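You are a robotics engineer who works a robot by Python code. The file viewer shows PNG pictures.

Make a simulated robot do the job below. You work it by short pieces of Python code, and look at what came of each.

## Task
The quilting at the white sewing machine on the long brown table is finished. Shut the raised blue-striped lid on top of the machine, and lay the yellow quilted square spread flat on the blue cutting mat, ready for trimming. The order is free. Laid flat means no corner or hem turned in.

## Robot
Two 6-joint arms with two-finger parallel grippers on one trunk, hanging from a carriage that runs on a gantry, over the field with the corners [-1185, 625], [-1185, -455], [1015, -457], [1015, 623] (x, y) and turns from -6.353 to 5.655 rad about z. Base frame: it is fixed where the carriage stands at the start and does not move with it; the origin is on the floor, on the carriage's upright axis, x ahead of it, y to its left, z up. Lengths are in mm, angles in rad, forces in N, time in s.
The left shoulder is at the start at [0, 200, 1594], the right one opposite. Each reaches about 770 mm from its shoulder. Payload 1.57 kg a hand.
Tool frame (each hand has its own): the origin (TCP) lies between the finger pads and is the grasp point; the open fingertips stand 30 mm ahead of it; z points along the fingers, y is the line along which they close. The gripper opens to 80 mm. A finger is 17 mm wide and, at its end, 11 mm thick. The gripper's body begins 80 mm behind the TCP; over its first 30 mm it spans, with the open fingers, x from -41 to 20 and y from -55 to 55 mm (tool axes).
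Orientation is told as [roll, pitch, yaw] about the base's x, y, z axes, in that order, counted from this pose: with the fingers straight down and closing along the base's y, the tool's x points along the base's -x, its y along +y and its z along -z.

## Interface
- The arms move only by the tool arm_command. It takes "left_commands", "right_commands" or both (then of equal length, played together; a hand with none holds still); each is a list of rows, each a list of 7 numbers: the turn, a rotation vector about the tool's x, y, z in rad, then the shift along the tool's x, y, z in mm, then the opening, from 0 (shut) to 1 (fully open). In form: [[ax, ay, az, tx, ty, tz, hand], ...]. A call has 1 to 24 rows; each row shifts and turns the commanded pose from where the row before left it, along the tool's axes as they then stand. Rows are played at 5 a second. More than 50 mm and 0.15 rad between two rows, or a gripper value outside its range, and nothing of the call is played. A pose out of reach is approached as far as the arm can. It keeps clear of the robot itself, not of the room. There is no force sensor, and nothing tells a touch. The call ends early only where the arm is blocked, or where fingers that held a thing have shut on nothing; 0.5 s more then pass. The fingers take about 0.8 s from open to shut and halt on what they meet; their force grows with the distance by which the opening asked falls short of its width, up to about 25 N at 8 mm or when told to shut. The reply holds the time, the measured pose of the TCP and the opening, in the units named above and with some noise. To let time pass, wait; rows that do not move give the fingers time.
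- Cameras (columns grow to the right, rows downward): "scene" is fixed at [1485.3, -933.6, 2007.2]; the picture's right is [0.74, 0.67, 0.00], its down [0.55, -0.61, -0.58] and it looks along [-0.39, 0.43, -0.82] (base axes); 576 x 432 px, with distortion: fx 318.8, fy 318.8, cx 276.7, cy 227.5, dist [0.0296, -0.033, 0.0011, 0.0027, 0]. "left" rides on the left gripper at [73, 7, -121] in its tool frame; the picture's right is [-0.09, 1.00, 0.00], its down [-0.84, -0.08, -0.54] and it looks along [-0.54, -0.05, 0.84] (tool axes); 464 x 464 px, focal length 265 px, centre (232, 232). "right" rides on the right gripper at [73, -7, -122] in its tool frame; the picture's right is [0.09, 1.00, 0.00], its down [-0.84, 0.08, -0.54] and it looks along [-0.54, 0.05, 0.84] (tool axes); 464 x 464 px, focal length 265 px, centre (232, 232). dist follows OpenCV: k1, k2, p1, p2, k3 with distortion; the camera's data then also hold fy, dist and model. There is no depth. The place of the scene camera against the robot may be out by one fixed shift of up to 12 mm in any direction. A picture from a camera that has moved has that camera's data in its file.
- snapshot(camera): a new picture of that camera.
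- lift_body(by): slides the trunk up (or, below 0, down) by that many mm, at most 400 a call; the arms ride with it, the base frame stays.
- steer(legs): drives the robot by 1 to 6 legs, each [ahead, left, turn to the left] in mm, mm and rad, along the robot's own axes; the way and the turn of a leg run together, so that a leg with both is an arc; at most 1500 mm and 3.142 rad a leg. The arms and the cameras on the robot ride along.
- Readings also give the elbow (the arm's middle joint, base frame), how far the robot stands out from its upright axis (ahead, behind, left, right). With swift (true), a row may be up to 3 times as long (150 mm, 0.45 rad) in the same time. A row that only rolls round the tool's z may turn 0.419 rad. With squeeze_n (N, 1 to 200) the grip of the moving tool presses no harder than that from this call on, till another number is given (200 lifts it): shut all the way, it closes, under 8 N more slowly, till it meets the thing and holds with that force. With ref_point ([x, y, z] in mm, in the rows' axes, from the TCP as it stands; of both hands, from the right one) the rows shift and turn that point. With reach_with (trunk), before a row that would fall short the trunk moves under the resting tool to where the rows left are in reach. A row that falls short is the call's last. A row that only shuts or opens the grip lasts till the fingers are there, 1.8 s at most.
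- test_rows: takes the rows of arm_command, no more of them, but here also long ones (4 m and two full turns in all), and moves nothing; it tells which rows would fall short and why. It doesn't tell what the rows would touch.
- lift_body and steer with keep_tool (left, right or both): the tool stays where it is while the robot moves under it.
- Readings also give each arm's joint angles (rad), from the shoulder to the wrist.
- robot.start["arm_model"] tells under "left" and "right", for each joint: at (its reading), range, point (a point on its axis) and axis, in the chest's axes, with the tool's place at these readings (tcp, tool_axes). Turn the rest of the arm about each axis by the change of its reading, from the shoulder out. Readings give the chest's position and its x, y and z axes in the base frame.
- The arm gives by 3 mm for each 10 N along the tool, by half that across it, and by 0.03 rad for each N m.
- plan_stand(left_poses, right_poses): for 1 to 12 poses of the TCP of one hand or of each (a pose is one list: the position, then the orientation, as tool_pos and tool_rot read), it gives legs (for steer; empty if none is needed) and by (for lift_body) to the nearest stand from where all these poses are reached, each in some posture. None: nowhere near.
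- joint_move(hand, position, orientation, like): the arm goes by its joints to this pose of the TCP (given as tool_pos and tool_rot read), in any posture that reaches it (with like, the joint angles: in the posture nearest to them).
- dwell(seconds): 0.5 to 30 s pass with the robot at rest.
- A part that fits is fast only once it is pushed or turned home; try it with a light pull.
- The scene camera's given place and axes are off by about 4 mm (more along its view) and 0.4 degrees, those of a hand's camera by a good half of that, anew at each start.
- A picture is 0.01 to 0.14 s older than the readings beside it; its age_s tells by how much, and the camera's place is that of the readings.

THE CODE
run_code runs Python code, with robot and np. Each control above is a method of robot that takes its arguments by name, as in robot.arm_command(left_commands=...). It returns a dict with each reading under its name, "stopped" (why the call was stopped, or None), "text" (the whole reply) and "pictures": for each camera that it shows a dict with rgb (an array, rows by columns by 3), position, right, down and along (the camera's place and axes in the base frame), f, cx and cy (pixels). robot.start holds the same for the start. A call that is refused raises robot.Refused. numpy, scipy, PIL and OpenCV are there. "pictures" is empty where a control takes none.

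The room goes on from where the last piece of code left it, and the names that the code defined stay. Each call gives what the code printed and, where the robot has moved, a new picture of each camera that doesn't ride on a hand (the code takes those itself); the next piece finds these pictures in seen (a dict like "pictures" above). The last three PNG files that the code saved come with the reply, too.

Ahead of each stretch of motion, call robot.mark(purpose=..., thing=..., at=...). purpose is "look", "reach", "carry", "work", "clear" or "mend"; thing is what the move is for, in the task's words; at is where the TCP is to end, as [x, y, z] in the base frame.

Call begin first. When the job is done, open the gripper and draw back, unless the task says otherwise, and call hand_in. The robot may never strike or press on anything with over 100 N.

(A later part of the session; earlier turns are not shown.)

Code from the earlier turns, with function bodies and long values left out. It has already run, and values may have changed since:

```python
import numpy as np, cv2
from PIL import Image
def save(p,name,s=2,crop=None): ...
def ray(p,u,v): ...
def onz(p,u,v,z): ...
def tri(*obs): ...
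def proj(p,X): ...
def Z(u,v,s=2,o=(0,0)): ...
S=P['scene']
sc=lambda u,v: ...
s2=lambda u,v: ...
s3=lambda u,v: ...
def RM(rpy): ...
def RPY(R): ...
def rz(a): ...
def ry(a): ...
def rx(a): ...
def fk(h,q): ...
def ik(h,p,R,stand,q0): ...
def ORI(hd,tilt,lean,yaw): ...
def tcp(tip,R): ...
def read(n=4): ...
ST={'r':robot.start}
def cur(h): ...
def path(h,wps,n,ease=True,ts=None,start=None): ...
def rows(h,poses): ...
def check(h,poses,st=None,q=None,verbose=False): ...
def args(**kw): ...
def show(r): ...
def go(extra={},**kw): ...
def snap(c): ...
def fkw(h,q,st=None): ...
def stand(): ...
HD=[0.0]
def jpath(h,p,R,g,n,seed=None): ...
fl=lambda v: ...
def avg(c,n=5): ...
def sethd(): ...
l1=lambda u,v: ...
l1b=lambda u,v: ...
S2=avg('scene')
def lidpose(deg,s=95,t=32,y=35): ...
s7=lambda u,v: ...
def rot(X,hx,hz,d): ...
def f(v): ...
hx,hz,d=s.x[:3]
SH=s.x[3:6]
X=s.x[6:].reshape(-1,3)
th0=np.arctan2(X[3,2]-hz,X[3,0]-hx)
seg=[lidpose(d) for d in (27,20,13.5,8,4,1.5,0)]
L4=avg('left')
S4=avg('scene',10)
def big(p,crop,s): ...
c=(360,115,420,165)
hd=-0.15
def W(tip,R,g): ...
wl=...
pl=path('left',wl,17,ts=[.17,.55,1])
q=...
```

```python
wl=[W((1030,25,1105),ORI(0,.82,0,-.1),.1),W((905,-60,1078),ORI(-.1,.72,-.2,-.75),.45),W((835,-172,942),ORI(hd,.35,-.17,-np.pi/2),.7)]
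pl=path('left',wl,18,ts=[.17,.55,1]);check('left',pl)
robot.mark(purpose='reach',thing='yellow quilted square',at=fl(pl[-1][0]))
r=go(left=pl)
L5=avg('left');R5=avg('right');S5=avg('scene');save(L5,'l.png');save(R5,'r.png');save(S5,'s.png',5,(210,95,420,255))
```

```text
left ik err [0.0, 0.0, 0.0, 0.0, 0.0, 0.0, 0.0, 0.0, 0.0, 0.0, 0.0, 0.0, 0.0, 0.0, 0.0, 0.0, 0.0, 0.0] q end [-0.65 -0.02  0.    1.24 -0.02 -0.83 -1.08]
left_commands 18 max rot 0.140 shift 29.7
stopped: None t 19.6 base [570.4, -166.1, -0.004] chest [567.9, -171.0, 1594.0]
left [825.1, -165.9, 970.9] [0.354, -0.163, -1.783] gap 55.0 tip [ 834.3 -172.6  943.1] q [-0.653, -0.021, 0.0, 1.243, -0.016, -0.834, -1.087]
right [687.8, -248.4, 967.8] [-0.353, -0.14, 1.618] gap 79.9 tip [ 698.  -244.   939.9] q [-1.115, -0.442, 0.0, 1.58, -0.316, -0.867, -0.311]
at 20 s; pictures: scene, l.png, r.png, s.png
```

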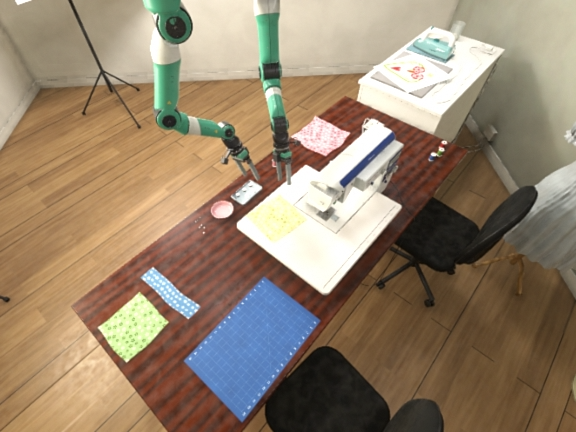

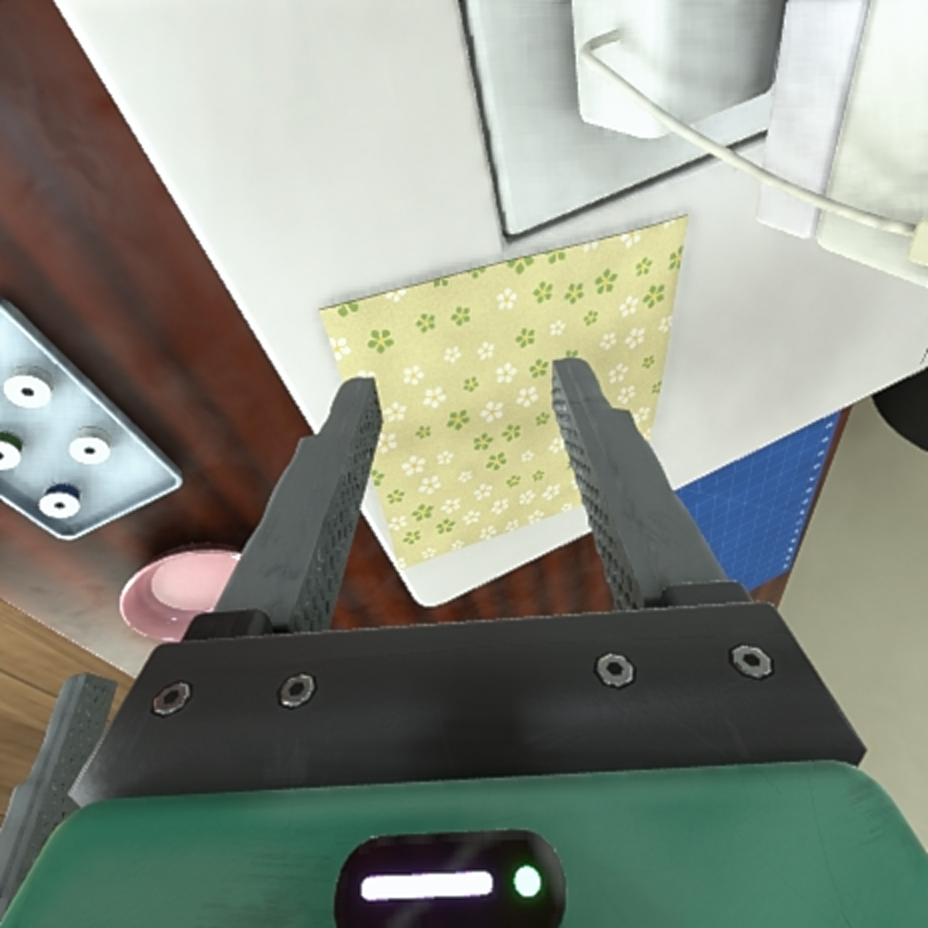

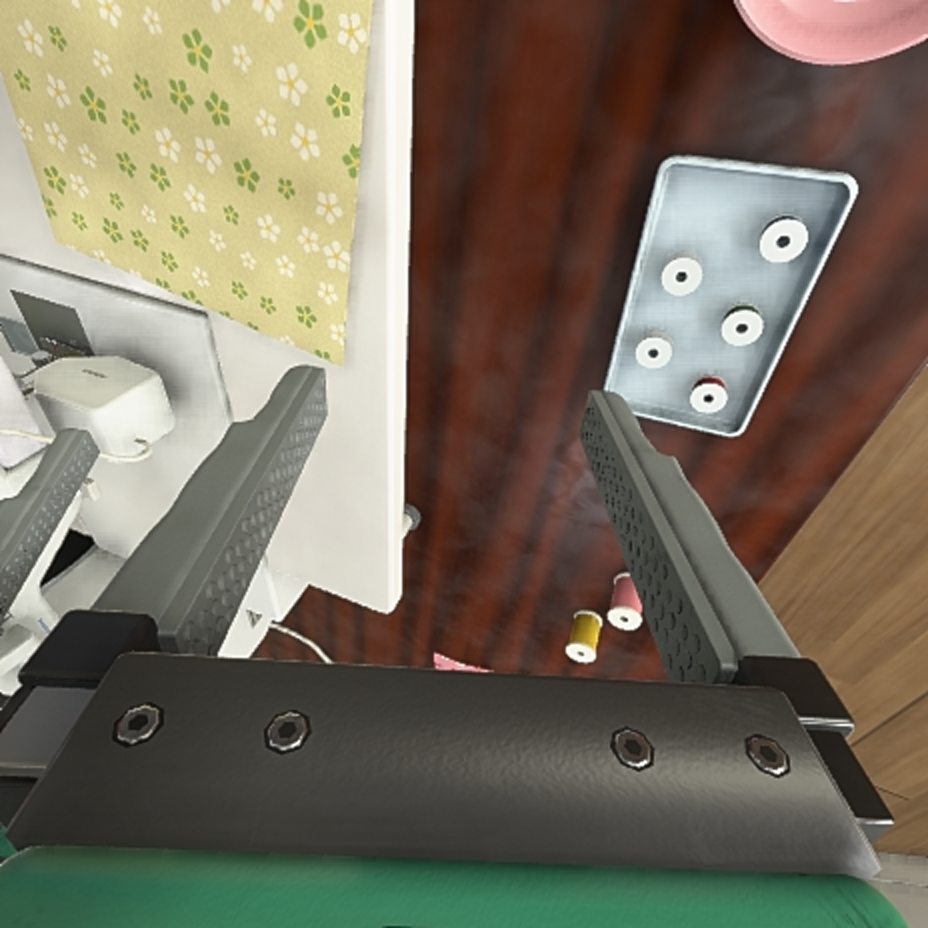

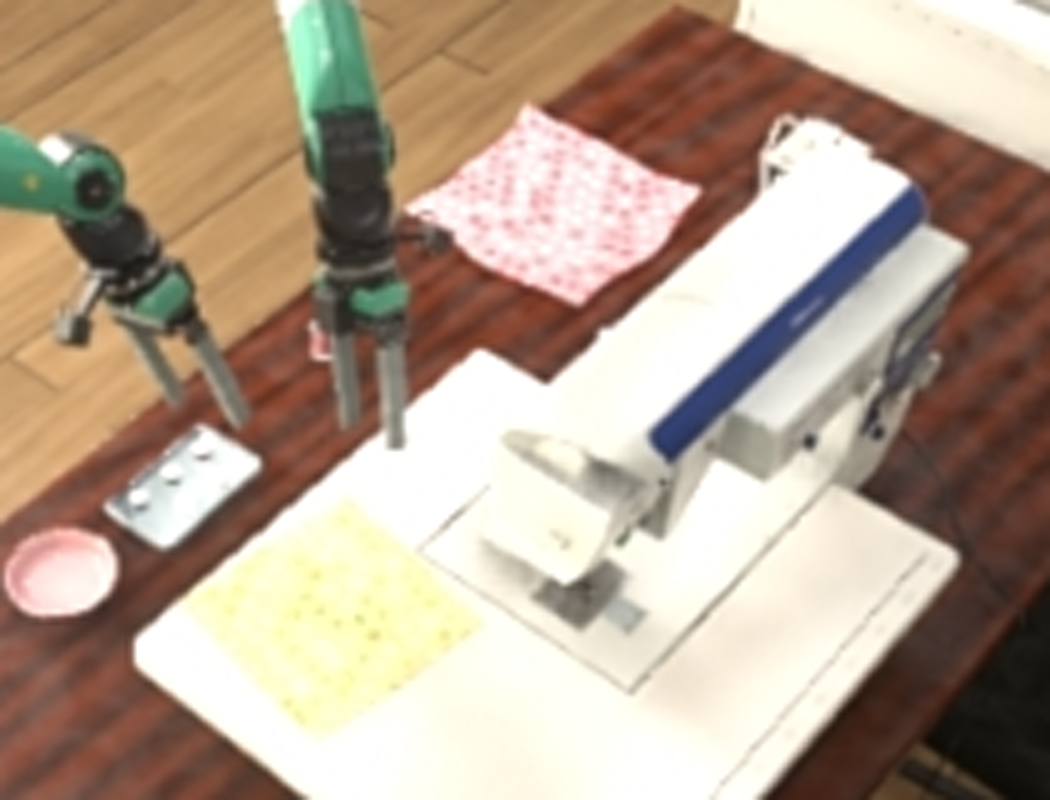

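```python
print('c1',tri((L5,*Z(320,310)),(R5,*Z(343,366))))
print('c2',tri((L5,*Z(689,214)),(R5,*Z(57,243))))
print('fl',tri((L5,*Z(380,340)),(R5,*Z(306,316))))
print('bed',tri((L5,*Z(507,239)),(R5,*Z(207,312))))
print('c4',onz(L5,*Z(402,571),842))
robot.mark(purpose='reach',thing='yellow quilted square',at=[808.,-352.,968.])
r=robot.steer(legs=[[136,-77,-.147]],keep_tool='left');ST['r']=r;sethd();show(r);print(HD)
L6=avg('left');R6=avg('right');save(L6,'l.png');save(R6,'r.png')
```

```text
c1 (array([ 803.4, -171.9,  841.5]), [0.6, 0.6])
c2 (array([ 997.9, -201.2,  841.2]), [2.2, 2.2])
fl (array([ 823.7, -197.2,  841.6]), [0.3, 0.3])
bed (array([ 898.9, -178.2,  835.7]), [1.2, 1.2])
c4 [ 777.199 -365.768  842.   ]
stopped: stopped in leg 1: the robot was blocked (the scanner: something stands in the base's way); the commanded pose is now the measured one t 21.2 base [570.4, -166.1, -0.004] chest [567.9, -171.0, 1594.0]
left [825.3, -165.9, 971.0] [0.352, -0.164, -1.78] gap 55.0 tip [ 834.5 -172.5  943.2] q [-0.651, -0.021, 0.0, 1.243, -0.014, -0.834, -1.089]
right [687.8, -248.5, 967.8] [-0.353, -0.14, 1.618] gap 79.9 tip [ 698.  -244.1  939.9] q [-1.114, -0.442, 0.0, 1.58, -0.316, -0.867, -0.312]
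[-0.005099955783690038]
at 21 s; pictures: scene, l.png, r.png
```

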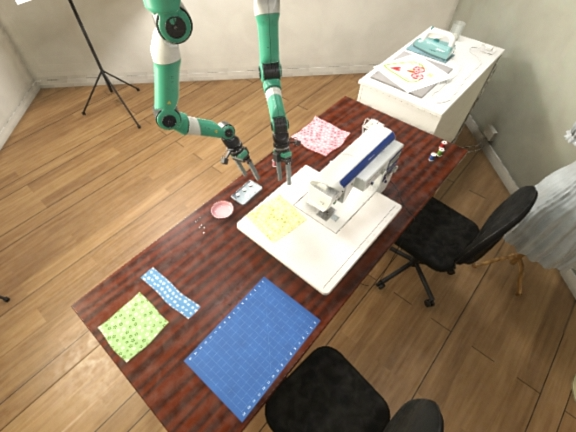

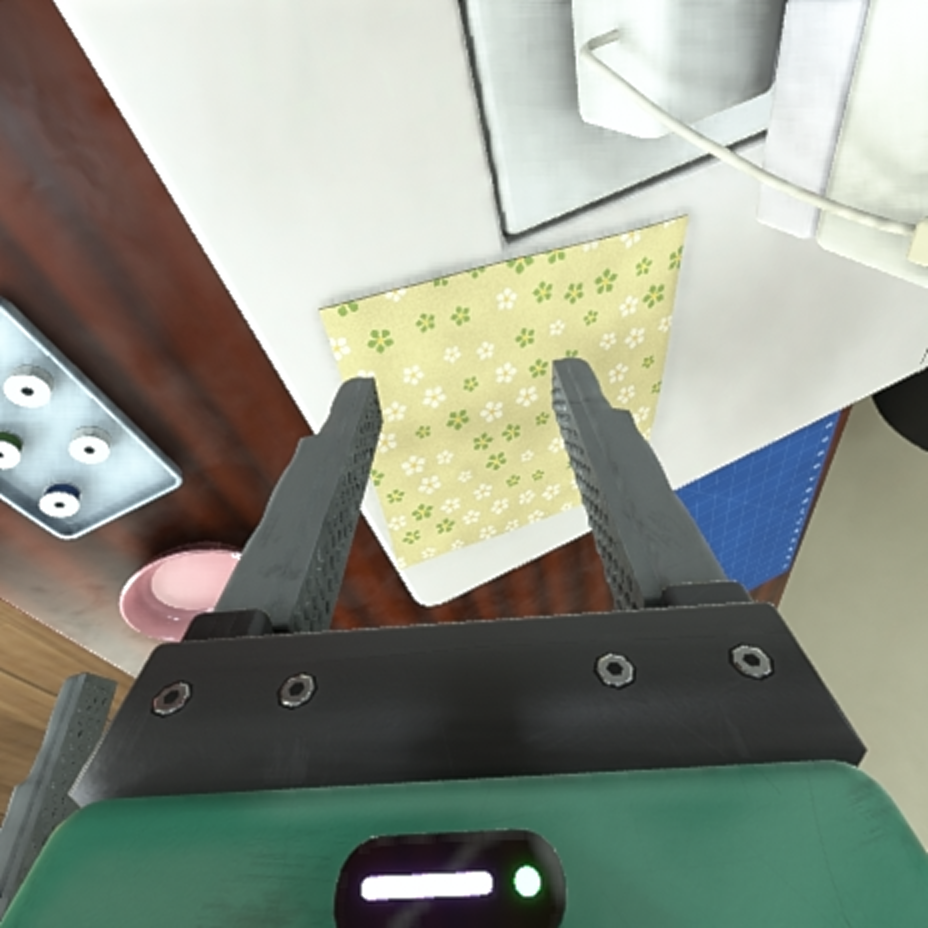

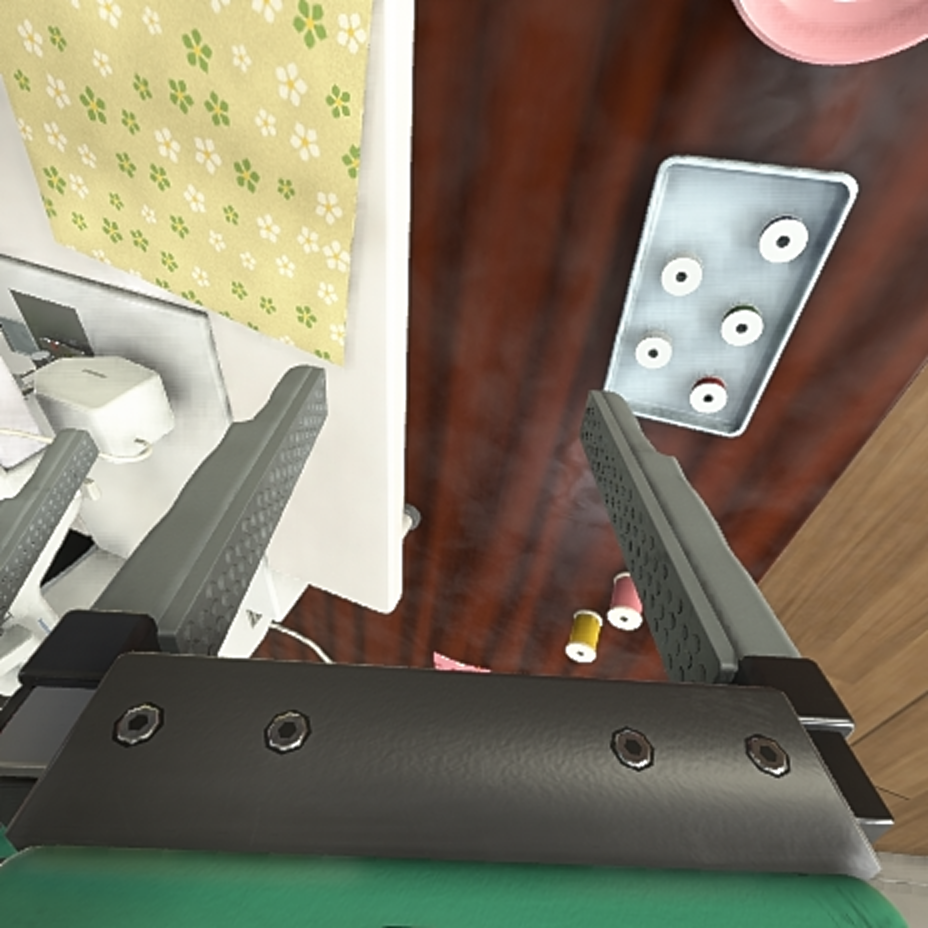

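```python
print(r['text'])
def pose6(w): return fl(np.r_[w[0],RPY(w[1])])
hd=-0.14
gl=W((843,-203,838),ORI(hd,0,-.05,-np.pi/2),.7);gr=W((824,-348,838),ORI(hd,0,.05,np.pi/2),.7)
x=robot.plan_stand(left_poses=[pose6(gl)],right_poses=[pose6(gr)]);print(x['text'] if x else x)
ml=W((1195,-620,745),ORI(-.9,0,-.05,-np.pi/2),.7);mr=W((1085,-710,745),ORI(-.9,0,.05,np.pi/2),.7)
x=robot.plan_stand(left_poses=[pose6(ml)],right_poses=[pose6(mr)]);print(x['text'] if x else x)
```

```text
t: 21.2
left_tool_pos: [825.3, -165.9, 971.0]
left_tool_rot: [0.352, -0.164, -1.78]
left_finger_gap: 55.0
left_joint angles: [-0.651, -0.021, 0.0, 1.243, -0.014, -0.834, -1.089]
left_elbow: [590.3, 12.4, 1289.7]
right_tool_pos: [687.8, -248.5, 967.8]
right_tool_rot: [-0.353, -0.14, 1.618]
right_finger_gap: 79.9
right_joint angles: [-1.114, -0.442, 0.0, 1.58, -0.316, -0.867, -0.312]
right_elbow: [523.4, -458.1, 1304.8]
trunk travel left (down, up): [-594.0, 42.0]
robot x, y, heading: [570.4, -166.1, -0.004]
stands out: [304.0, 107.0, 288.0, 360.0]
chest position: [567.9, -171.0, 1594.0]
chest axes: [[1.0, -0.0051, 0.0], [0.0051, 1.0, 0.0], [0.0, 0.0, 1.0]]
stopped in leg 1: the robot was blocked (the scanner: something stands in the base's way); the commanded pose is now the measured one
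legs: [[375.0, -75.0, 0.0]]
by: -100.0
legs: None
by: None
at 21 s; pictures: scene
```

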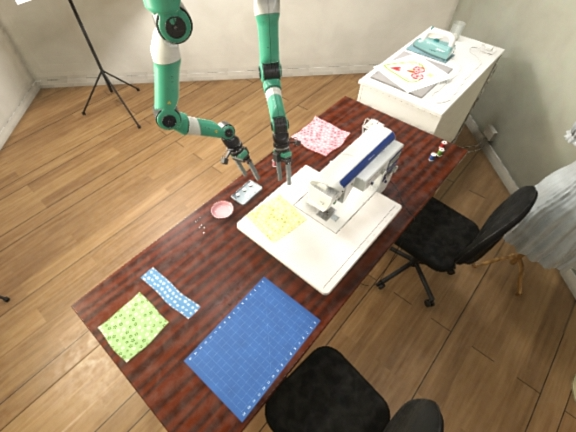

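```python
print(L6['position'])
robot.mark(purpose='reach',thing='yellow quilted square',at=[797.,-357.,968.])
r=robot.steer(legs=[[124,-85,-.135]]);ST['r']=r;sethd();show(r);print(HD)
L6=avg('left');R6=avg('right');save(L6,'l.png');save(R6,'r.png')
```

```text
[ 810.7  -69.3 1071.9]
stopped: stopped in leg 1: the robot was blocked (the scanner: something stands in the base's way); the commanded pose is now the measured one t 22.9 base [570.4, -166.1, -0.004] chest [567.9, -171.0, 1594.0]
left [825.3, -165.9, 971.0] [0.352, -0.164, -1.78] gap 55.0 tip [ 834.5 -172.5  943.2] q [-0.651, -0.021, 0.0, 1.243, -0.014, -0.834, -1.089]
right [687.8, -248.5, 967.8] [-0.353, -0.14, 1.618] gap 79.9 tip [ 698.  -244.1  939.9] q [-1.114, -0.442, 0.0, 1.58, -0.316, -0.867, -0.312]
[-0.005099955783690038]
at 23 s; pictures: scene, l.png, r.png
```

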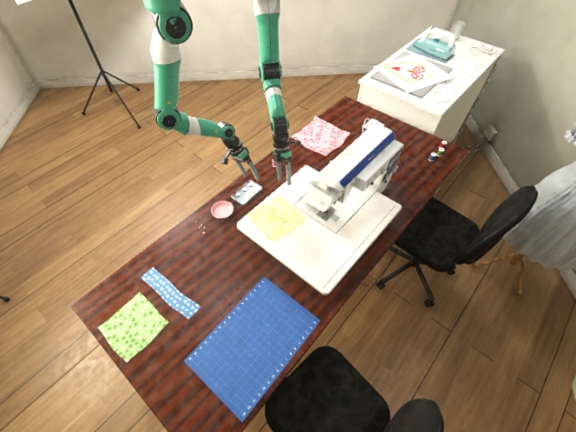

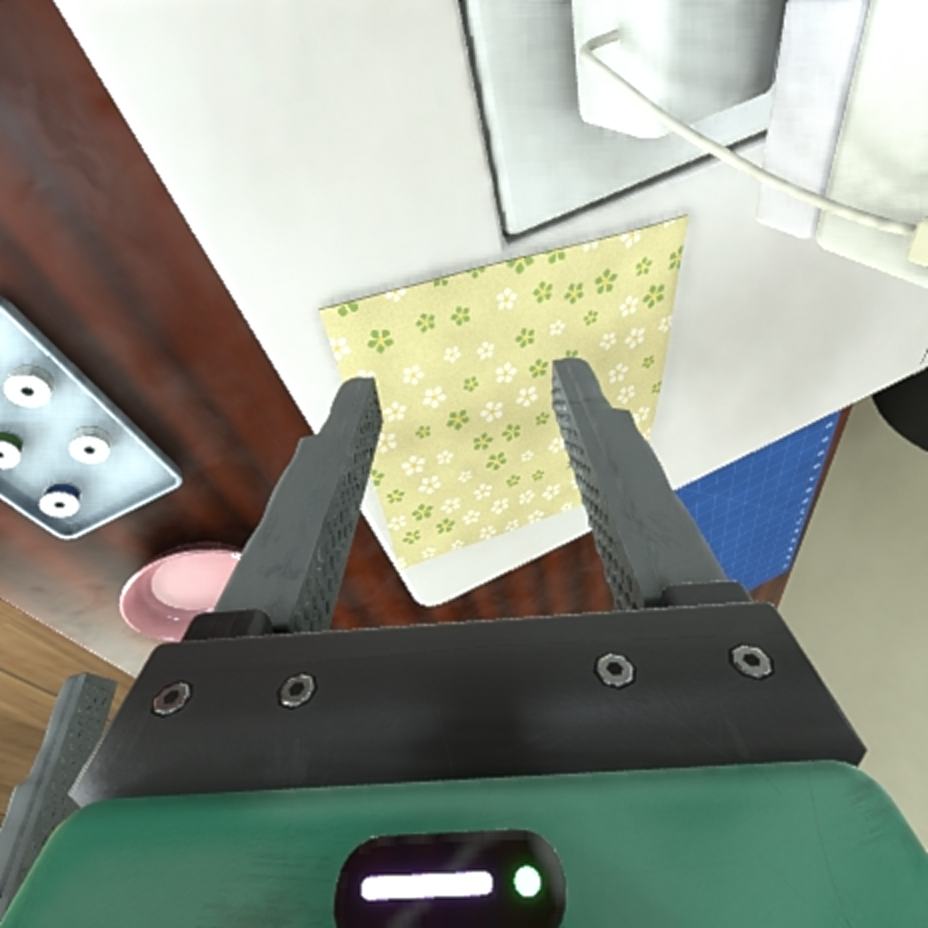

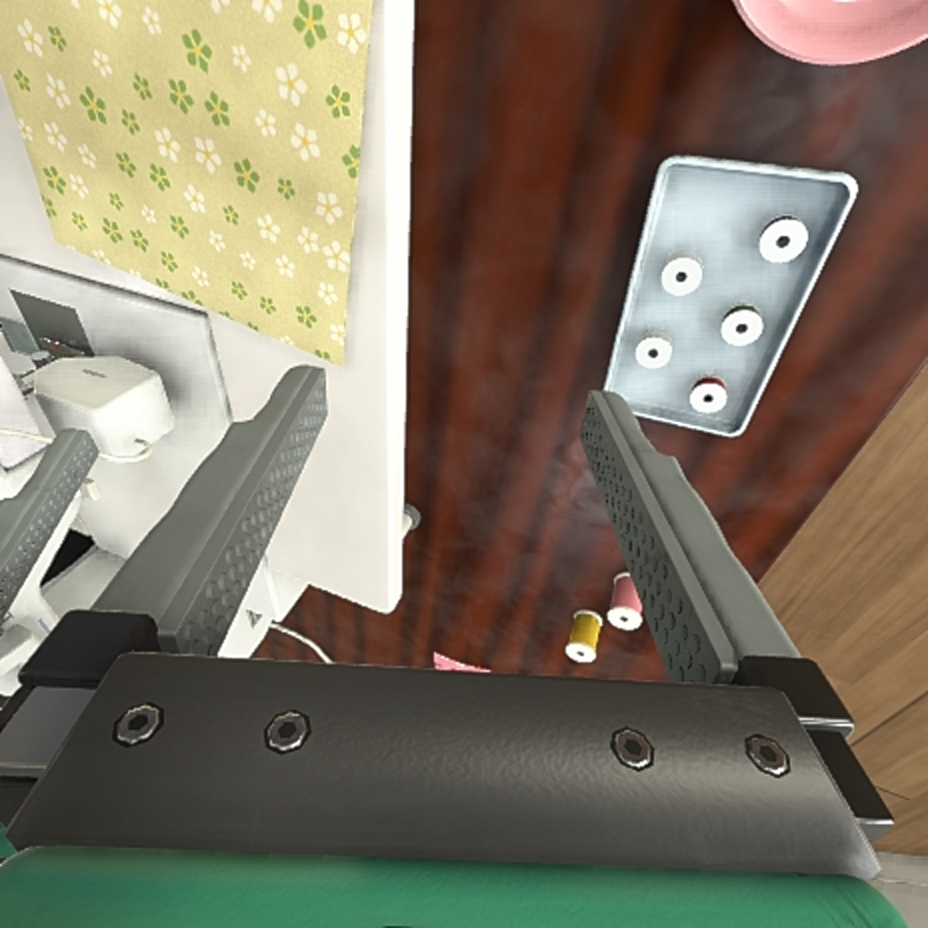

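```python
robot.mark(purpose='reach',thing='yellow quilted square',at=[688.,-335.,968.])
r=robot.steer(legs=[[0,-85,0]],keep_tool='left');ST['r']=r;sethd();show(r);print(HD)
L6=avg('left');R6=avg('right');save(L6,'l.png');save(R6,'r.png')
```

```text
stopped: None t 25.3 base [568.5, -254.7, -0.008] chest [567.2, -255.9, 1594.3]
left [826.9, -166.2, 972.2] [0.352, -0.164, -1.78] gap 55.0 tip [ 836.1 -172.8  944.4] q [-0.3, -0.152, 0.0, 1.381, 0.159, -0.866, -1.529]
right [687.1, -332.4, 967.2] [-0.353, -0.14, 1.618] gap 79.9 tip [ 697.3 -328.   939.3] q [-1.114, -0.442, 0.0, 1.58, -0.316, -0.867, -0.312]
[-0.005099955783690038]
at 25 s; pictures: scene, l.png, r.png
```

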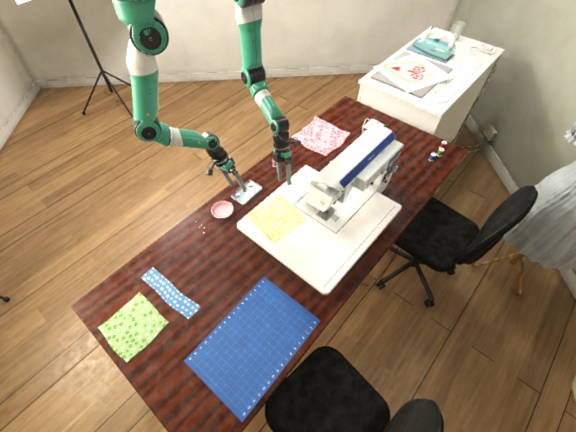

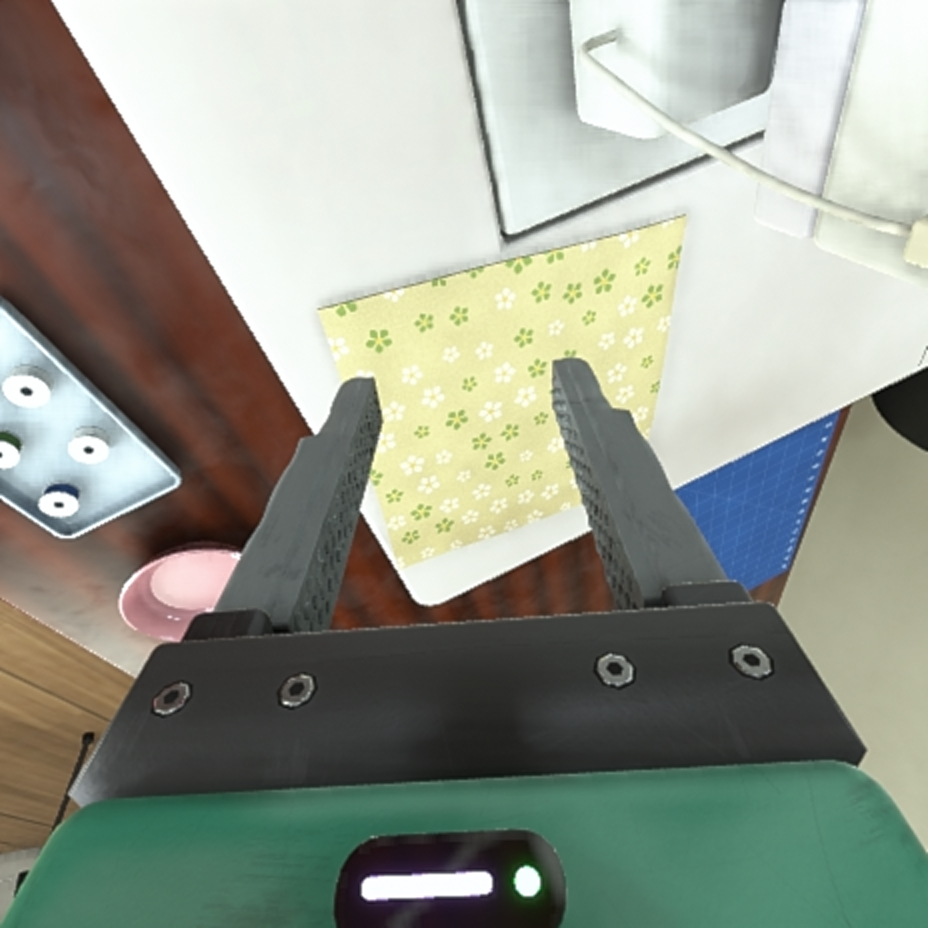

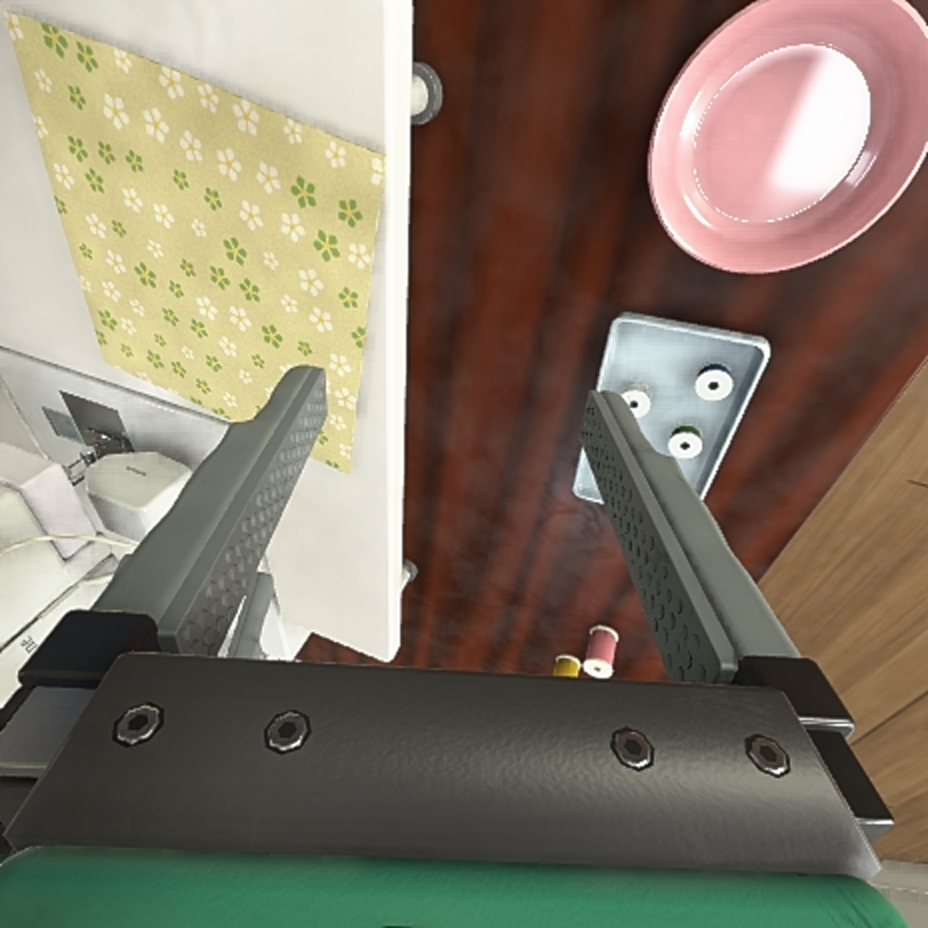

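```python
print('c1',tri((L6,*Z(318,310)),(R6,*Z(350,474))))
print('c2',tri((L6,*Z(686,214)),(R6,*Z(104,362))))
print('c4',tri((L6,*Z(401,570)),(R6,*Z(384,157))))
print('c3',onz(R6,*Z(6,11),841.5))
print('fl',tri((L6,*Z(421,512)),(R6,*Z(326,246))),tri((L6,*Z(410,537)),(R6,*Z(350,212))))
robot.mark(purpose='reach',thing='yellow quilted square',at=[745.,-353.,968.])
r=robot.steer(legs=[[70,0,-.135]],keep_tool='left');ST['r']=r;sethd();show(r);print(HD)
L7=avg('left');R7=avg('right');save(L7,'l.png');save(R7,'r.png')
```

```text
c1 (array([ 803.6, -172.6,  842.7]), [1.0, 1.0])
c2 (array([ 998.4, -202.5,  841.7]), [4.3, 4.3])
c4 (array([ 776.5, -367.7,  841. ]), [0.5, 0.5])
c3 [ 973.683 -398.544  841.5  ]
fl (array([ 807.4, -323.2,  841.1]), [2.0, 2.0]) (array([ 793.6, -341.6,  840.4]), [1.8, 1.8])
stopped: stopped in leg 1: the robot was blocked (the scanner: something stands in the base's way); the commanded pose is now the measured one t 27.5 base [574.1, -254.1, -0.014] chest [575.4, -255.8, 1594.2]
left [827.3, -166.6, 971.8] [0.353, -0.164, -1.787] gap 55.0 tip [ 836.4 -173.3  944. ] q [-0.302, -0.176, 0.0, 1.401, 0.154, -0.86, -1.517]
right [693.2, -334.8, 967.8] [-0.352, -0.14, 1.605] gap 79.9 tip [ 703.4 -330.5  939.9] q [-1.114, -0.442, 0.0, 1.58, -0.316, -0.867, -0.312]
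[-0.018101643346214988]
at 28 s; pictures: scene, l.png, r.png
```

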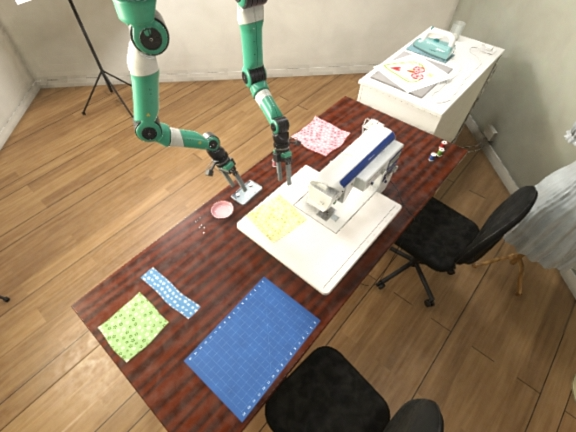

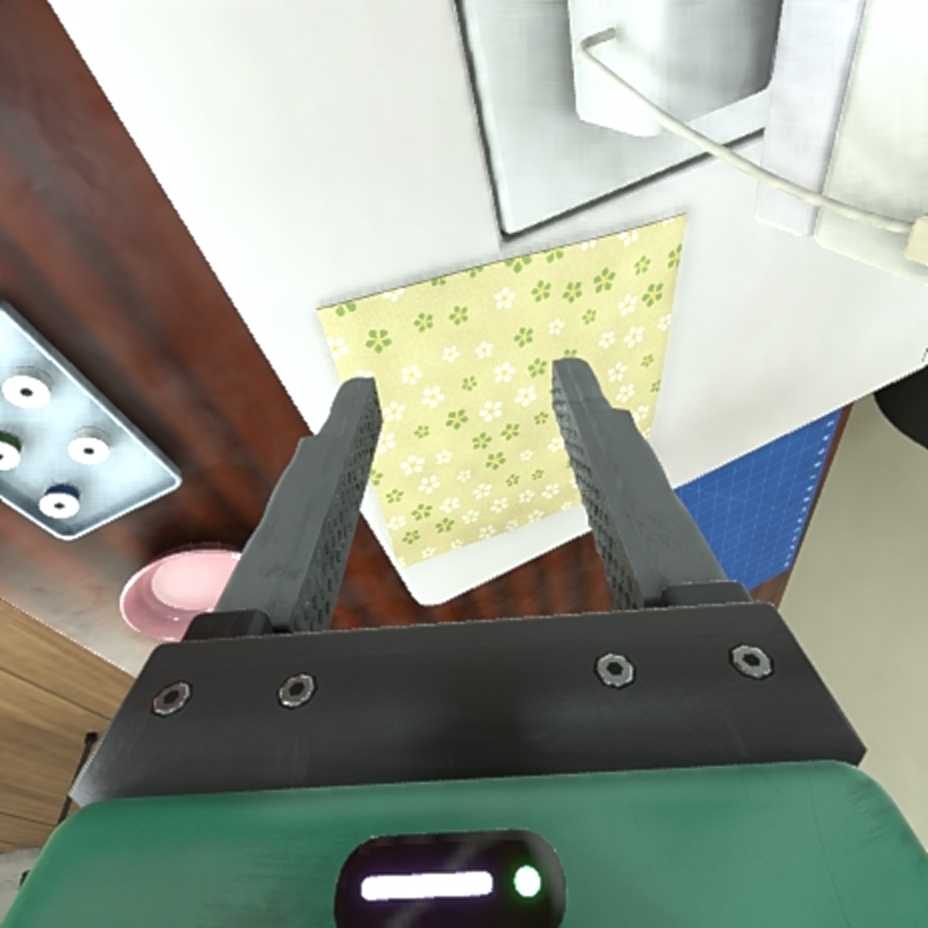

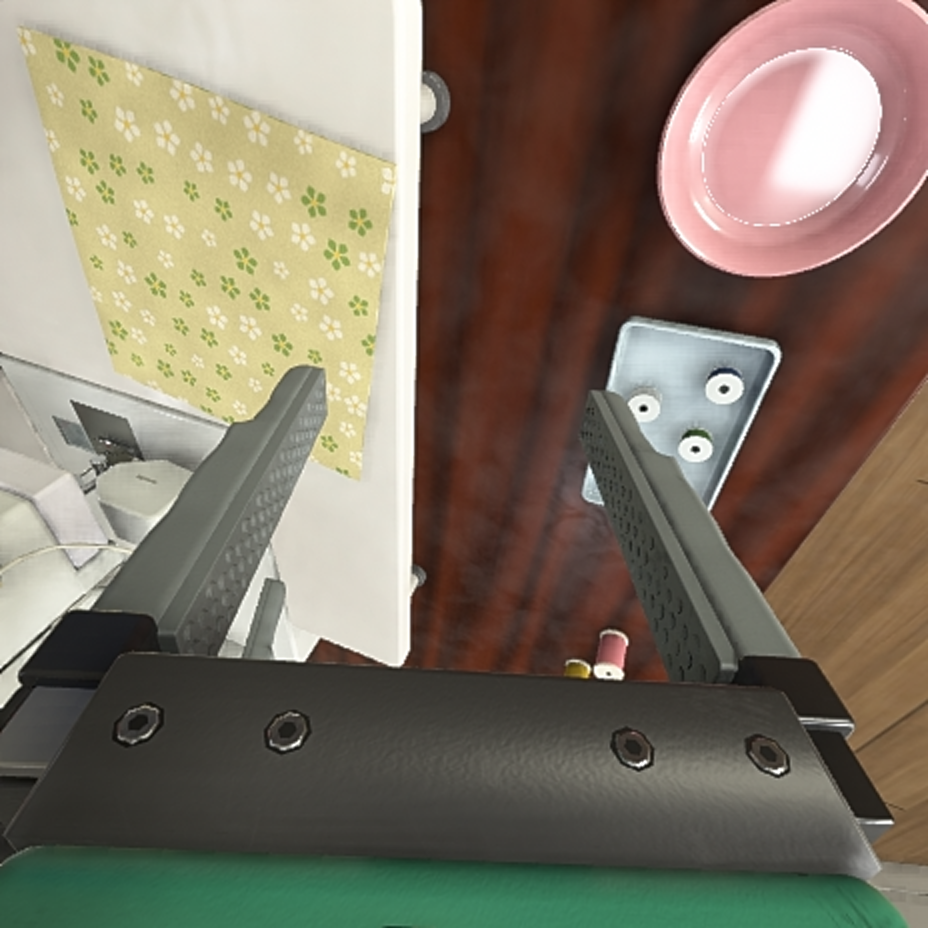

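```python
S7=avg('scene')
for n,uv in dict(m1=(529,554),m2=(641,641),m3=(485,844),m4=(368,721)).items():
    print(n,(onz(S,*Z(*uv),742+SH[2])-SH).round())
print('mat far edge L',onz(L7,*Z(841,412),742).round(),onz(L7,*Z(789,570),742).round(), 'mat -y edge',onz(L7,*Z(752,590),742).round())
for n,uv in dict(c1=(300,268),c2=(463,418),c3=(256,556),c4=(112,385)).items(): print(n,(onz(S,*s2(*uv),841.5+SH[2])-SH).round())
C1=np.array([803.5,-172.3,0]);C4=np.array([776.5,-367.7,0])
nn=(C1-C4)/np.linalg.norm(C1-C4);e=np.array([nn[1],-nn[0],0]);hd=np.arctan2(e[1],e[0]);print(hd)
PL=C1+43*e-24*nn;PR=C4+43*e+24*nn;print(PL,PR)
seedq=[-.3,.3,0,.7,0,-.9,-1.2]
for sy,sh_ in [(-256,-.018),(-285,-.018)]:
  for ll,lr in [(.1,.1),(.2,0),(.2,.1),(.25,-.1),(.2,.2)]:
    out=[]
    for cz in range(1525,1565,5):
        st=(575,sy,sh_,cz)
        a_=W(PL+[0,0,838],ORI(hd,0,-ll,-np.pi/2),0);b_=W(PR+[0,0,838],ORI(hd,0,lr,np.pi/2),0)
        qa,ea=ik('left',a_[0],a_[1],st,seedq);qb,eb=ik('right',b_[0],b_[1],st,seedq)
        if ea<.3 and eb<.3: out.append((cz,qa[[3,5]].round(2).tolist(),qb[[3,5]].round(2).tolist()))
    print(sy,ll,lr,out)
```

```text
m1 [1026. -511.  742.]
m2 [1323. -500.  742.]
m3 [1339. -950.  742.]
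m4 [1038. -960.  742.]
mat far edge L [1312. -583.  742.] [1322. -950.  742.] mat -y edge [1249. -954.  742.]
c1 [ 816. -178.  842.]
c2 [1007. -207.  842.]
c3 [ 975. -403.  842.]
c4 [ 789. -362.  842.]
-0.1373086153403145
[ 842.81 -201.96    0.  ] [ 822.38  -349.812    0.   ]
-256 0.1 0.1 [(1545, [0.43, -0.79], [0.79, -0.93])]
-256 0.2 0 [(1545, [0.43, -0.78], [0.72, -0.95])]
-256 0.2 0.1 [(1545, [0.43, -0.78], [0.79, -0.93])]
-256 0.25 -0.1 [(1545, [0.37, -0.76], [0.55, -0.93])]
-256 0.2 0.2 [(1540, [0.56, -0.86], [0.87, -0.94]), (1545, [0.43, -0.78], [0.82, -0.9])]
-285 0.1 0.1 [(1540, [0.68, -0.93], [0.78, -0.93]), (1545, [0.6, -0.88], [0.71, -0.89]), (1550, [0.48, -0.81], [0.64, -0.84])]
-285 0.2 0 [(1540, [0.65, -0.92], [0.68, -0.95]), (1545, [0.57, -0.86], [0.6, -0.9]), (1550, [0.44, -0.79], [0.49, -0.83])]
-285 0.2 0.1 [(1540, [0.65, -0.92], [0.78, -0.93]), (1545, [0.57, -0.86], [0.71, -0.89]), (1550, [0.44, -0.79], [0.64, -0.84])]
-285 0.25 -0.1 [(1540, [0.62, -0.91], [0.44, -0.91])]
-285 0.2 0.2 [(1535, [0.73, -0.96], [0.88, -0.94]), (1540, [0.65, -0.92], [0.82, -0.9]), (1545, [0.57, -0.86], [0.76, -0.86]), (1550, [0.44, -0.79], [0.69, -0.82])]
at 28 s; pictures: none, as the robot has not moved
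```

```python
def ORI2(az,tilt,cl,side):
    """fingers tilted by tilt toward azimuth az; closing axis lies in the vertical plane of azimuth cl"""
    z=np.array([np.sin(tilt)*np.cos(az),np.sin(tilt)*np.sin(az),-np.cos(tilt)])
    n=np.array([-np.sin(cl),np.cos(cl),0])*(1 if side=='left' else -1)
    y=np.cross(z,n);y/=np.linalg.norm(y);x=np.cross(y,z);return np.c_[x,y,z]
for yc in (-650,-690):
 for h_ in (-.018,-.25):
  for cz in (1200,1240,1280):
    st=(570,-452,h_,cz);o=[]
    for h,s_,ln in (('left',1,-.3),('right',-1,0.)):
        q=[-.3,.8,0,.7,0,-.9,-1.2]
        for x,z,t in [(1255,890,1.1),(1185,825,.8),(1085,765,.45),(1105,743,.42),(1070,750,.35)]:
            w=W((x,yc+s_*75,z),ORI(0.03,t,ln,-s_*np.pi/2),0);q,er=ik(h,w[0],w[1],st,q);o.append('%4.1f/%.2f/%.2f'%(er,q[3],q[5]))
        o.append('|')
    print(yc,h_,cz,' '.join(o))
```

```text
-650 -0.018 1200 21.3/0.25/-0.28  0.6/0.25/-0.50 16.2/0.03/-0.66  7.1/0.25/-0.75  8.9/0.03/-0.73 |  0.0/0.98/-0.66 12.8/1.12/-0.96 67.8/0.03/-0.84 39.4/0.03/-0.79 58.2/0.03/-0.92 |
-650 -0.018 1240 36.6/0.25/-0.23 16.6/0.25/-0.42  0.0/0.04/-0.56 24.2/0.25/-0.66  4.5/0.25/-0.76 |  0.0/0.78/-0.49  0.0/1.03/-0.88 49.0/0.72/-0.96 19.4/0.60/-0.96 44.8/0.33/-0.96 |
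-650 -0.018 1280 54.1/0.25/-0.19 35.2/0.25/-0.35 16.2/0.25/-0.60 43.9/0.25/-0.58 23.3/0.25/-0.67 |  0.6/0.25/-0.20 16.2/0.03/-0.30 33.0/0.03/-0.61  2.9/0.03/-0.58 23.6/0.03/-0.69 |
-650 -0.25 1200  0.0/0.78/-0.54  0.0/1.01/-0.90 44.5/0.80/-0.96 18.4/0.69/-0.96 43.9/0.49/-0.96 |  7.7/0.25/-0.31 11.2/0.03/-0.46 30.6/0.03/-0.80  2.2/0.03/-0.75 21.7/0.03/-0.87 |
-650 -0.25 1240  0.0/0.42/-0.31  0.0/0.81/-0.72 17.3/0.87/-0.96  0.0/0.65/-0.88 19.3/0.70/-0.96 | 23.0/0.25/-0.25  1.3/0.25/-0.49 15.3/0.03/-0.69 11.2/0.25/-0.79  6.4/0.03/-0.77 |
-650 -0.25 1280 16.9/0.25/-0.21  0.0/0.15/-0.30 14.1/0.03/-0.48 10.5/0.25/-0.58  6.5/0.03/-0.55 | 40.6/0.25/-0.20 19.5/0.25/-0.41  0.0/0.25/-0.72 30.0/0.25/-0.70  8.8/0.25/-0.80 |
-690 -0.018 1200 40.0/0.25/-0.32 19.6/0.25/-0.51  0.0/0.17/-0.72 24.9/0.25/-0.73  6.3/0.25/-0.83 |  0.0/0.89/-0.65 10.4/1.05/-0.96 60.2/0.03/-0.85 32.4/0.03/-0.80 51.0/0.03/-0.92 |
-690 -0.018 1240 54.8/0.25/-0.27 35.2/0.25/-0.43 15.5/0.25/-0.68 41.7/0.25/-0.65 22.2/0.25/-0.74 |  0.0/0.66/-0.47  0.0/0.95/-0.86 43.3/0.61/-0.96 13.5/0.56/-0.96 37.9/0.31/-0.96 |
-690 -0.018 1280 71.7/0.25/-0.23 53.2/0.25/-0.37 34.1/0.25/-0.59 61.0/0.25/-0.57 40.8/0.25/-0.66 |  7.8/0.25/-0.27  8.8/0.03/-0.34 25.8/0.03/-0.63  0.9/0.25/-0.72 16.7/0.03/-0.70 |
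-690 -0.25 1200  1.7/0.25/-0.35 13.9/0.03/-0.43 31.1/0.03/-0.68  6.3/0.03/-0.63 24.1/0.03/-0.74 | 15.2/0.25/-0.35  3.7/0.03/-0.48 23.3/0.03/-0.80  1.8/0.25/-0.88 14.8/0.03/-0.87 |
-690 -0.25 1240 17.3/0.25/-0.30  0.0/0.15/-0.41 14.6/0.03/-0.57  8.3/0.25/-0.67  7.6/0.03/-0.63 | 30.2/0.25/-0.30  8.7/0.25/-0.51  8.1/0.03/-0.70 17.8/0.25/-0.79  0.0/0.05/-0.79 |
-690 -0.25 1280 35.3/0.25/-0.26 18.2/0.25/-0.38  1.8/0.25/-0.60 28.3/0.25/-0.58  8.8/0.25/-0.66 | 47.5/0.25/-0.25 26.6/0.25/-0.44  7.0/0.25/-0.73 36.5/0.25/-0.70 15.4/0.25/-0.81 |
at 28 s; pictures: none, as the robot has not moved
```

```python
PL=C1+43*e-21*nn;PR=C4+43*e+25*nn
RL=ORI(hd,0,-.14,-np.pi/2);RR=ORI(hd,0,.14,np.pi/2)
for z in range(884,898,2):
    a_=W(PL+[0,0,z],RL,0);b_=W(PR+[0,0,z],RR,0)
    qa,ea=ik('left',a_[0],a_[1],stand(),seedq);qb,eb=ik('right',b_[0],b_[1],stand(),seedq)
    print(z,qa[[3,5]],round(ea,1),qb[[3,5]],round(eb,1))
pl=jpath('left',*W(PL+[0,0,890],RL,.7),9,seed=seedq);pr=jpath('right',*W(PR+[0,0,890],RR,.7),9,seed=seedq)
for a_,b_ in zip(pl,pr): print((a_[0]+30*a_[1][:,2]).round(),(b_[0]+30*b_[1][:,2]).round())
print(robot.test_rows(**args(left=pl,right=pr))['text'])
```

```text
884 [ 0.332 -0.728] 0.0 [ 0.769 -0.892] 0.0
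886 [ 0.43  -0.784] 0.0 [ 0.794 -0.908] 0.0
888 [ 0.491 -0.819] 0.0 [ 0.818 -0.923] 0.0
890 [ 0.539 -0.848] 0.0 [ 0.841 -0.938] 0.0
892 [ 0.58  -0.872] 0.0 [ 0.863 -0.952] 0.0
894 [ 0.616 -0.895] 0.0 [ 0.876 -0.96 ] 0.8
896 [ 0.649 -0.915] 0.0 [ 0.879 -0.96 ] 2.6
left target q [-0.36  0.33  0.    0.54  0.18 -0.85 -1.45] 0.0
right target q [-0.3   0.15  0.    0.84  0.16 -0.94 -1.24] 0.0
[ 839. -175.  935.] [ 709. -329.  931.]
[ 841. -178.  925.] [ 718. -328.  920.]
[ 843. -182.  914.] [ 729. -328.  909.]
[ 845. -186.  905.] [ 743. -328.  899.]
[ 846. -189.  898.] [ 760. -329.  892.]
[ 846. -193.  893.] [ 778. -332.  888.]
[ 845. -196.  890.] [ 796. -337.  887.]
[ 844. -198.  890.] [ 811. -343.  888.]
[ 843. -199.  890.] [ 823. -349.  890.]
left_commands 9 max rot 0.049 shift 11.4
right_commands 9 max rot 0.057 shift 20.1
every row is in reach
at 28 s; pictures: scene
```

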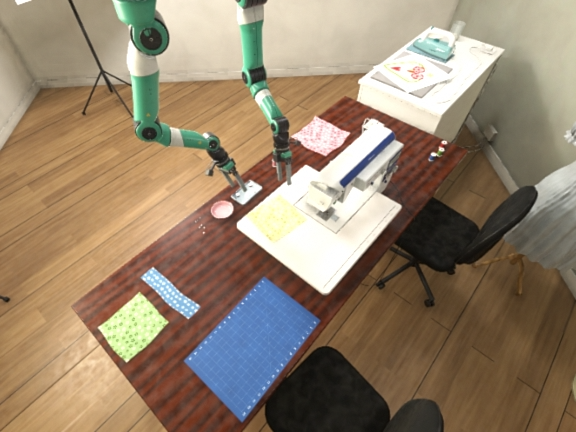

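```python
robot.mark(purpose='reach',thing='yellow quilted square',at=fl(pr[-1][0]))
r=go(left=pl,right=pr)
L8=avg('left',8);R8=avg('right',8);save(L8,'l.png');save(R8,'r.png')
```

```text
left_commands 9 max rot 0.049 shift 11.4
right_commands 9 max rot 0.057 shift 20.1
stopped: None t 29.9 base [574.1, -254.1, -0.014] chest [575.4, -255.8, 1594.2]
left [843.4, -194.9, 917.7] [0.001, -0.14, -1.711] gap 55.0 tip [ 842.8 -199.   888. ] q [-0.36, 0.351, 0.0, 0.504, 0.185, -0.831, -1.457]
right [820.4, -351.8, 920.5] [0.003, -0.14, 1.437] gap 56.1 tip [ 820.9 -347.6  890.8] q [-0.298, 0.154, 0.0, 0.838, 0.161, -0.942, -1.246]
at 30 s; pictures: scene, l.png, r.png
```

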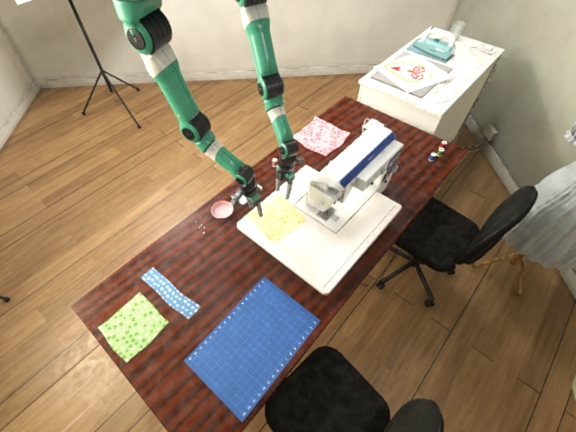

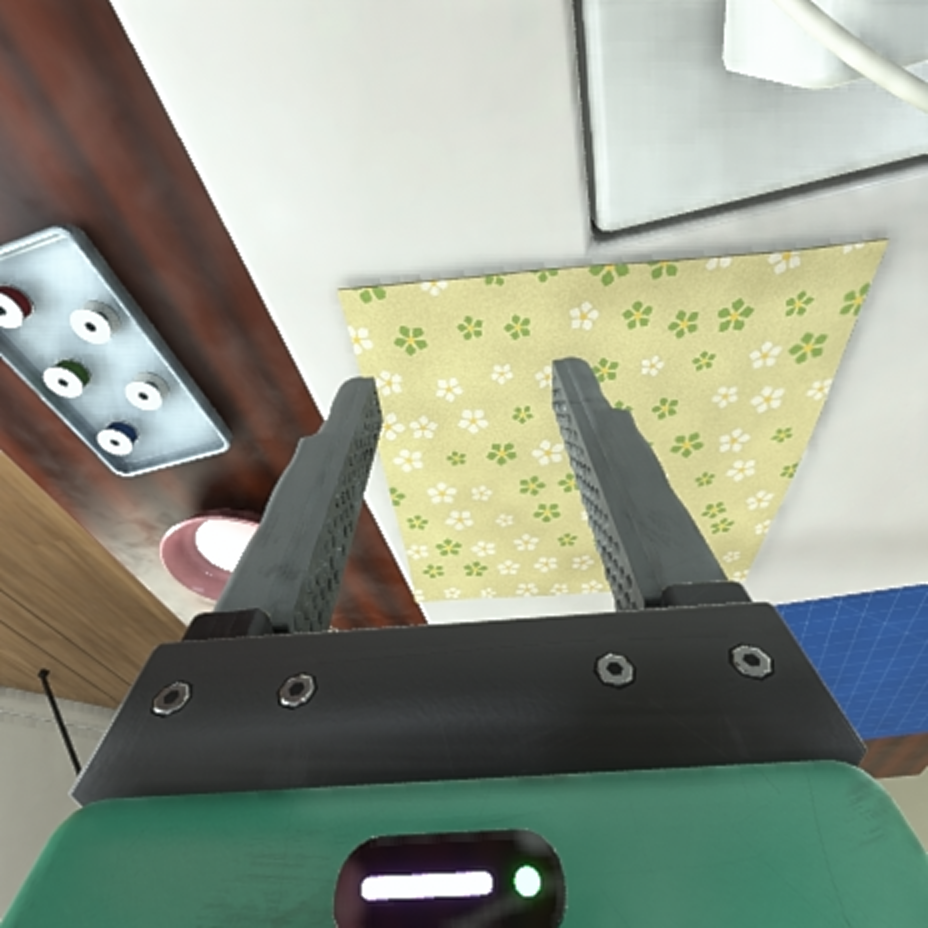

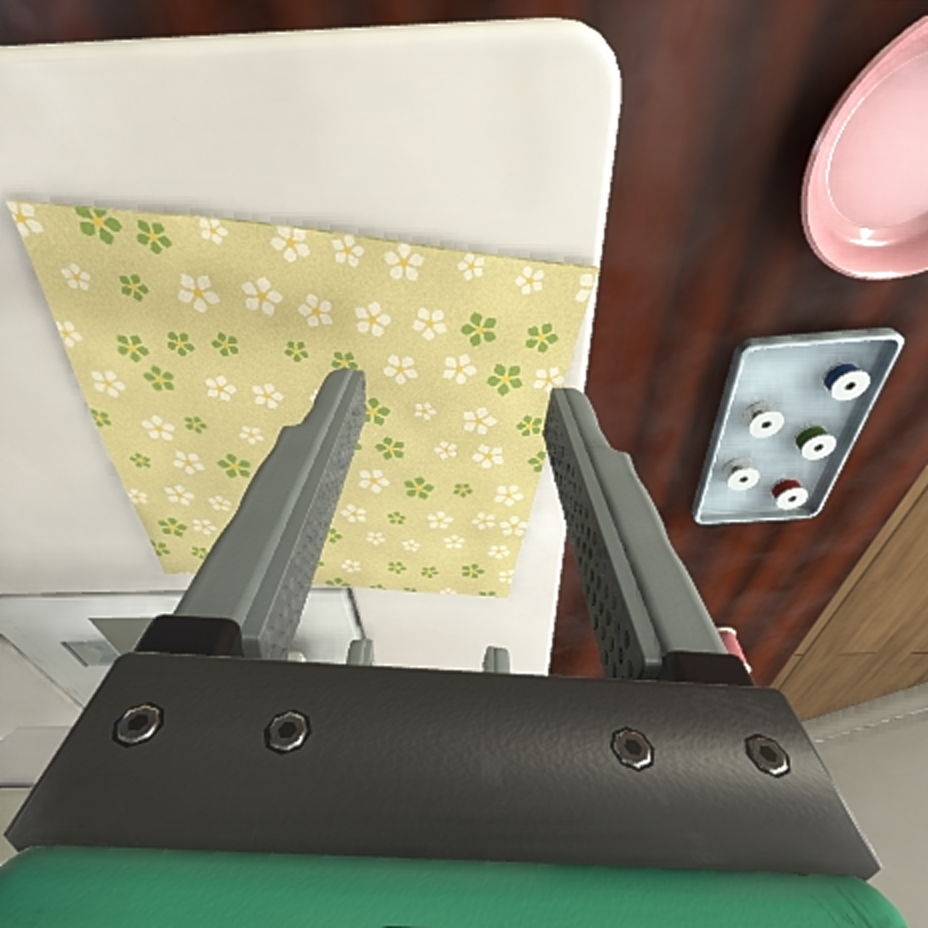

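```python
print('c1',tri((L8,*Z(338,290)),(R8,*Z(508,598))))
print('c4',tri((L8,*Z(417,602)),(R8,*Z(599,268))))
print('c2',tri((L8,*Z(888,240)),(R8,*Z(163,573))))
print('f',tri((L8,*Z(410,339)),(R8,*Z(472,572))))
print('f',tri((L8,*Z(448,547)),(R8,*Z(504,377))))
print('f',tri((L8,*Z(474,569)),(R8,*Z(479,328))))
print('f',tri((L8,*Z(501,453)),(R8,*Z(418,487))))
print('bed',tri((L8,*Z(594,237)),(R8,*Z(352,589))))
for n in range(3):
    t=robot.test_rows(left_commands=[[0,0,0,0,0,0,.7]]);print(t.keys())
for h,p in (('left',L8),('right',R8)):
    a_,R=cur(h);print(h,R.T@(p['position']-a_),[(proj(p,a_+R@[x,s*28,30])*2+.5).round() for s in (-1,1) for x in (8,0)])
a_,R=cur('left');print([(proj(R8,a_+R@[0,s*33,30])*2+.5).round() for s in (-1,1)])
```

```text
c1 (array([ 804.3, -172.7,  843.5]), [0.4, 0.4])
c4 (array([ 774.1, -367.6,  839. ]), [0.4, 0.4])
c2 (array([ 998.3, -203.1,  841.4]), [4.6, 4.6])
f (array([ 824.2, -197.4,  843. ]), [1.2, 1.2])
f (array([ 806.6, -322.8,  838.9]), [1.2, 1.2])
f (array([ 816.3, -345.3,  838.7]), [1.4, 1.4])
f (array([ 847.9, -263.1,  841.1]), [1.9, 1.9])
bed (array([ 896.8, -177.9,  838.5]), [1.8, 1.8])
dict_keys(['stopped', 'text', 'every row is in reach', 'pictures'])
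dict_keys(['stopped', 'text', 'every row is in reach', 'pictures'])
dict_keys(['stopped', 'text', 'every row is in reach', 'pictures'])
left [  72.259    7.837 -121.06 ] [array([370., 382.]), array([375., 405.]), array([552., 367.]), array([552., 391.])]
right [  72.611   -8.364 -121.345] [array([381., 367.]), array([381., 391.]), array([563., 382.]), array([558., 406.])]
[array([502., 647.]), array([371., 639.])]
at 30 s; pictures: scene
```

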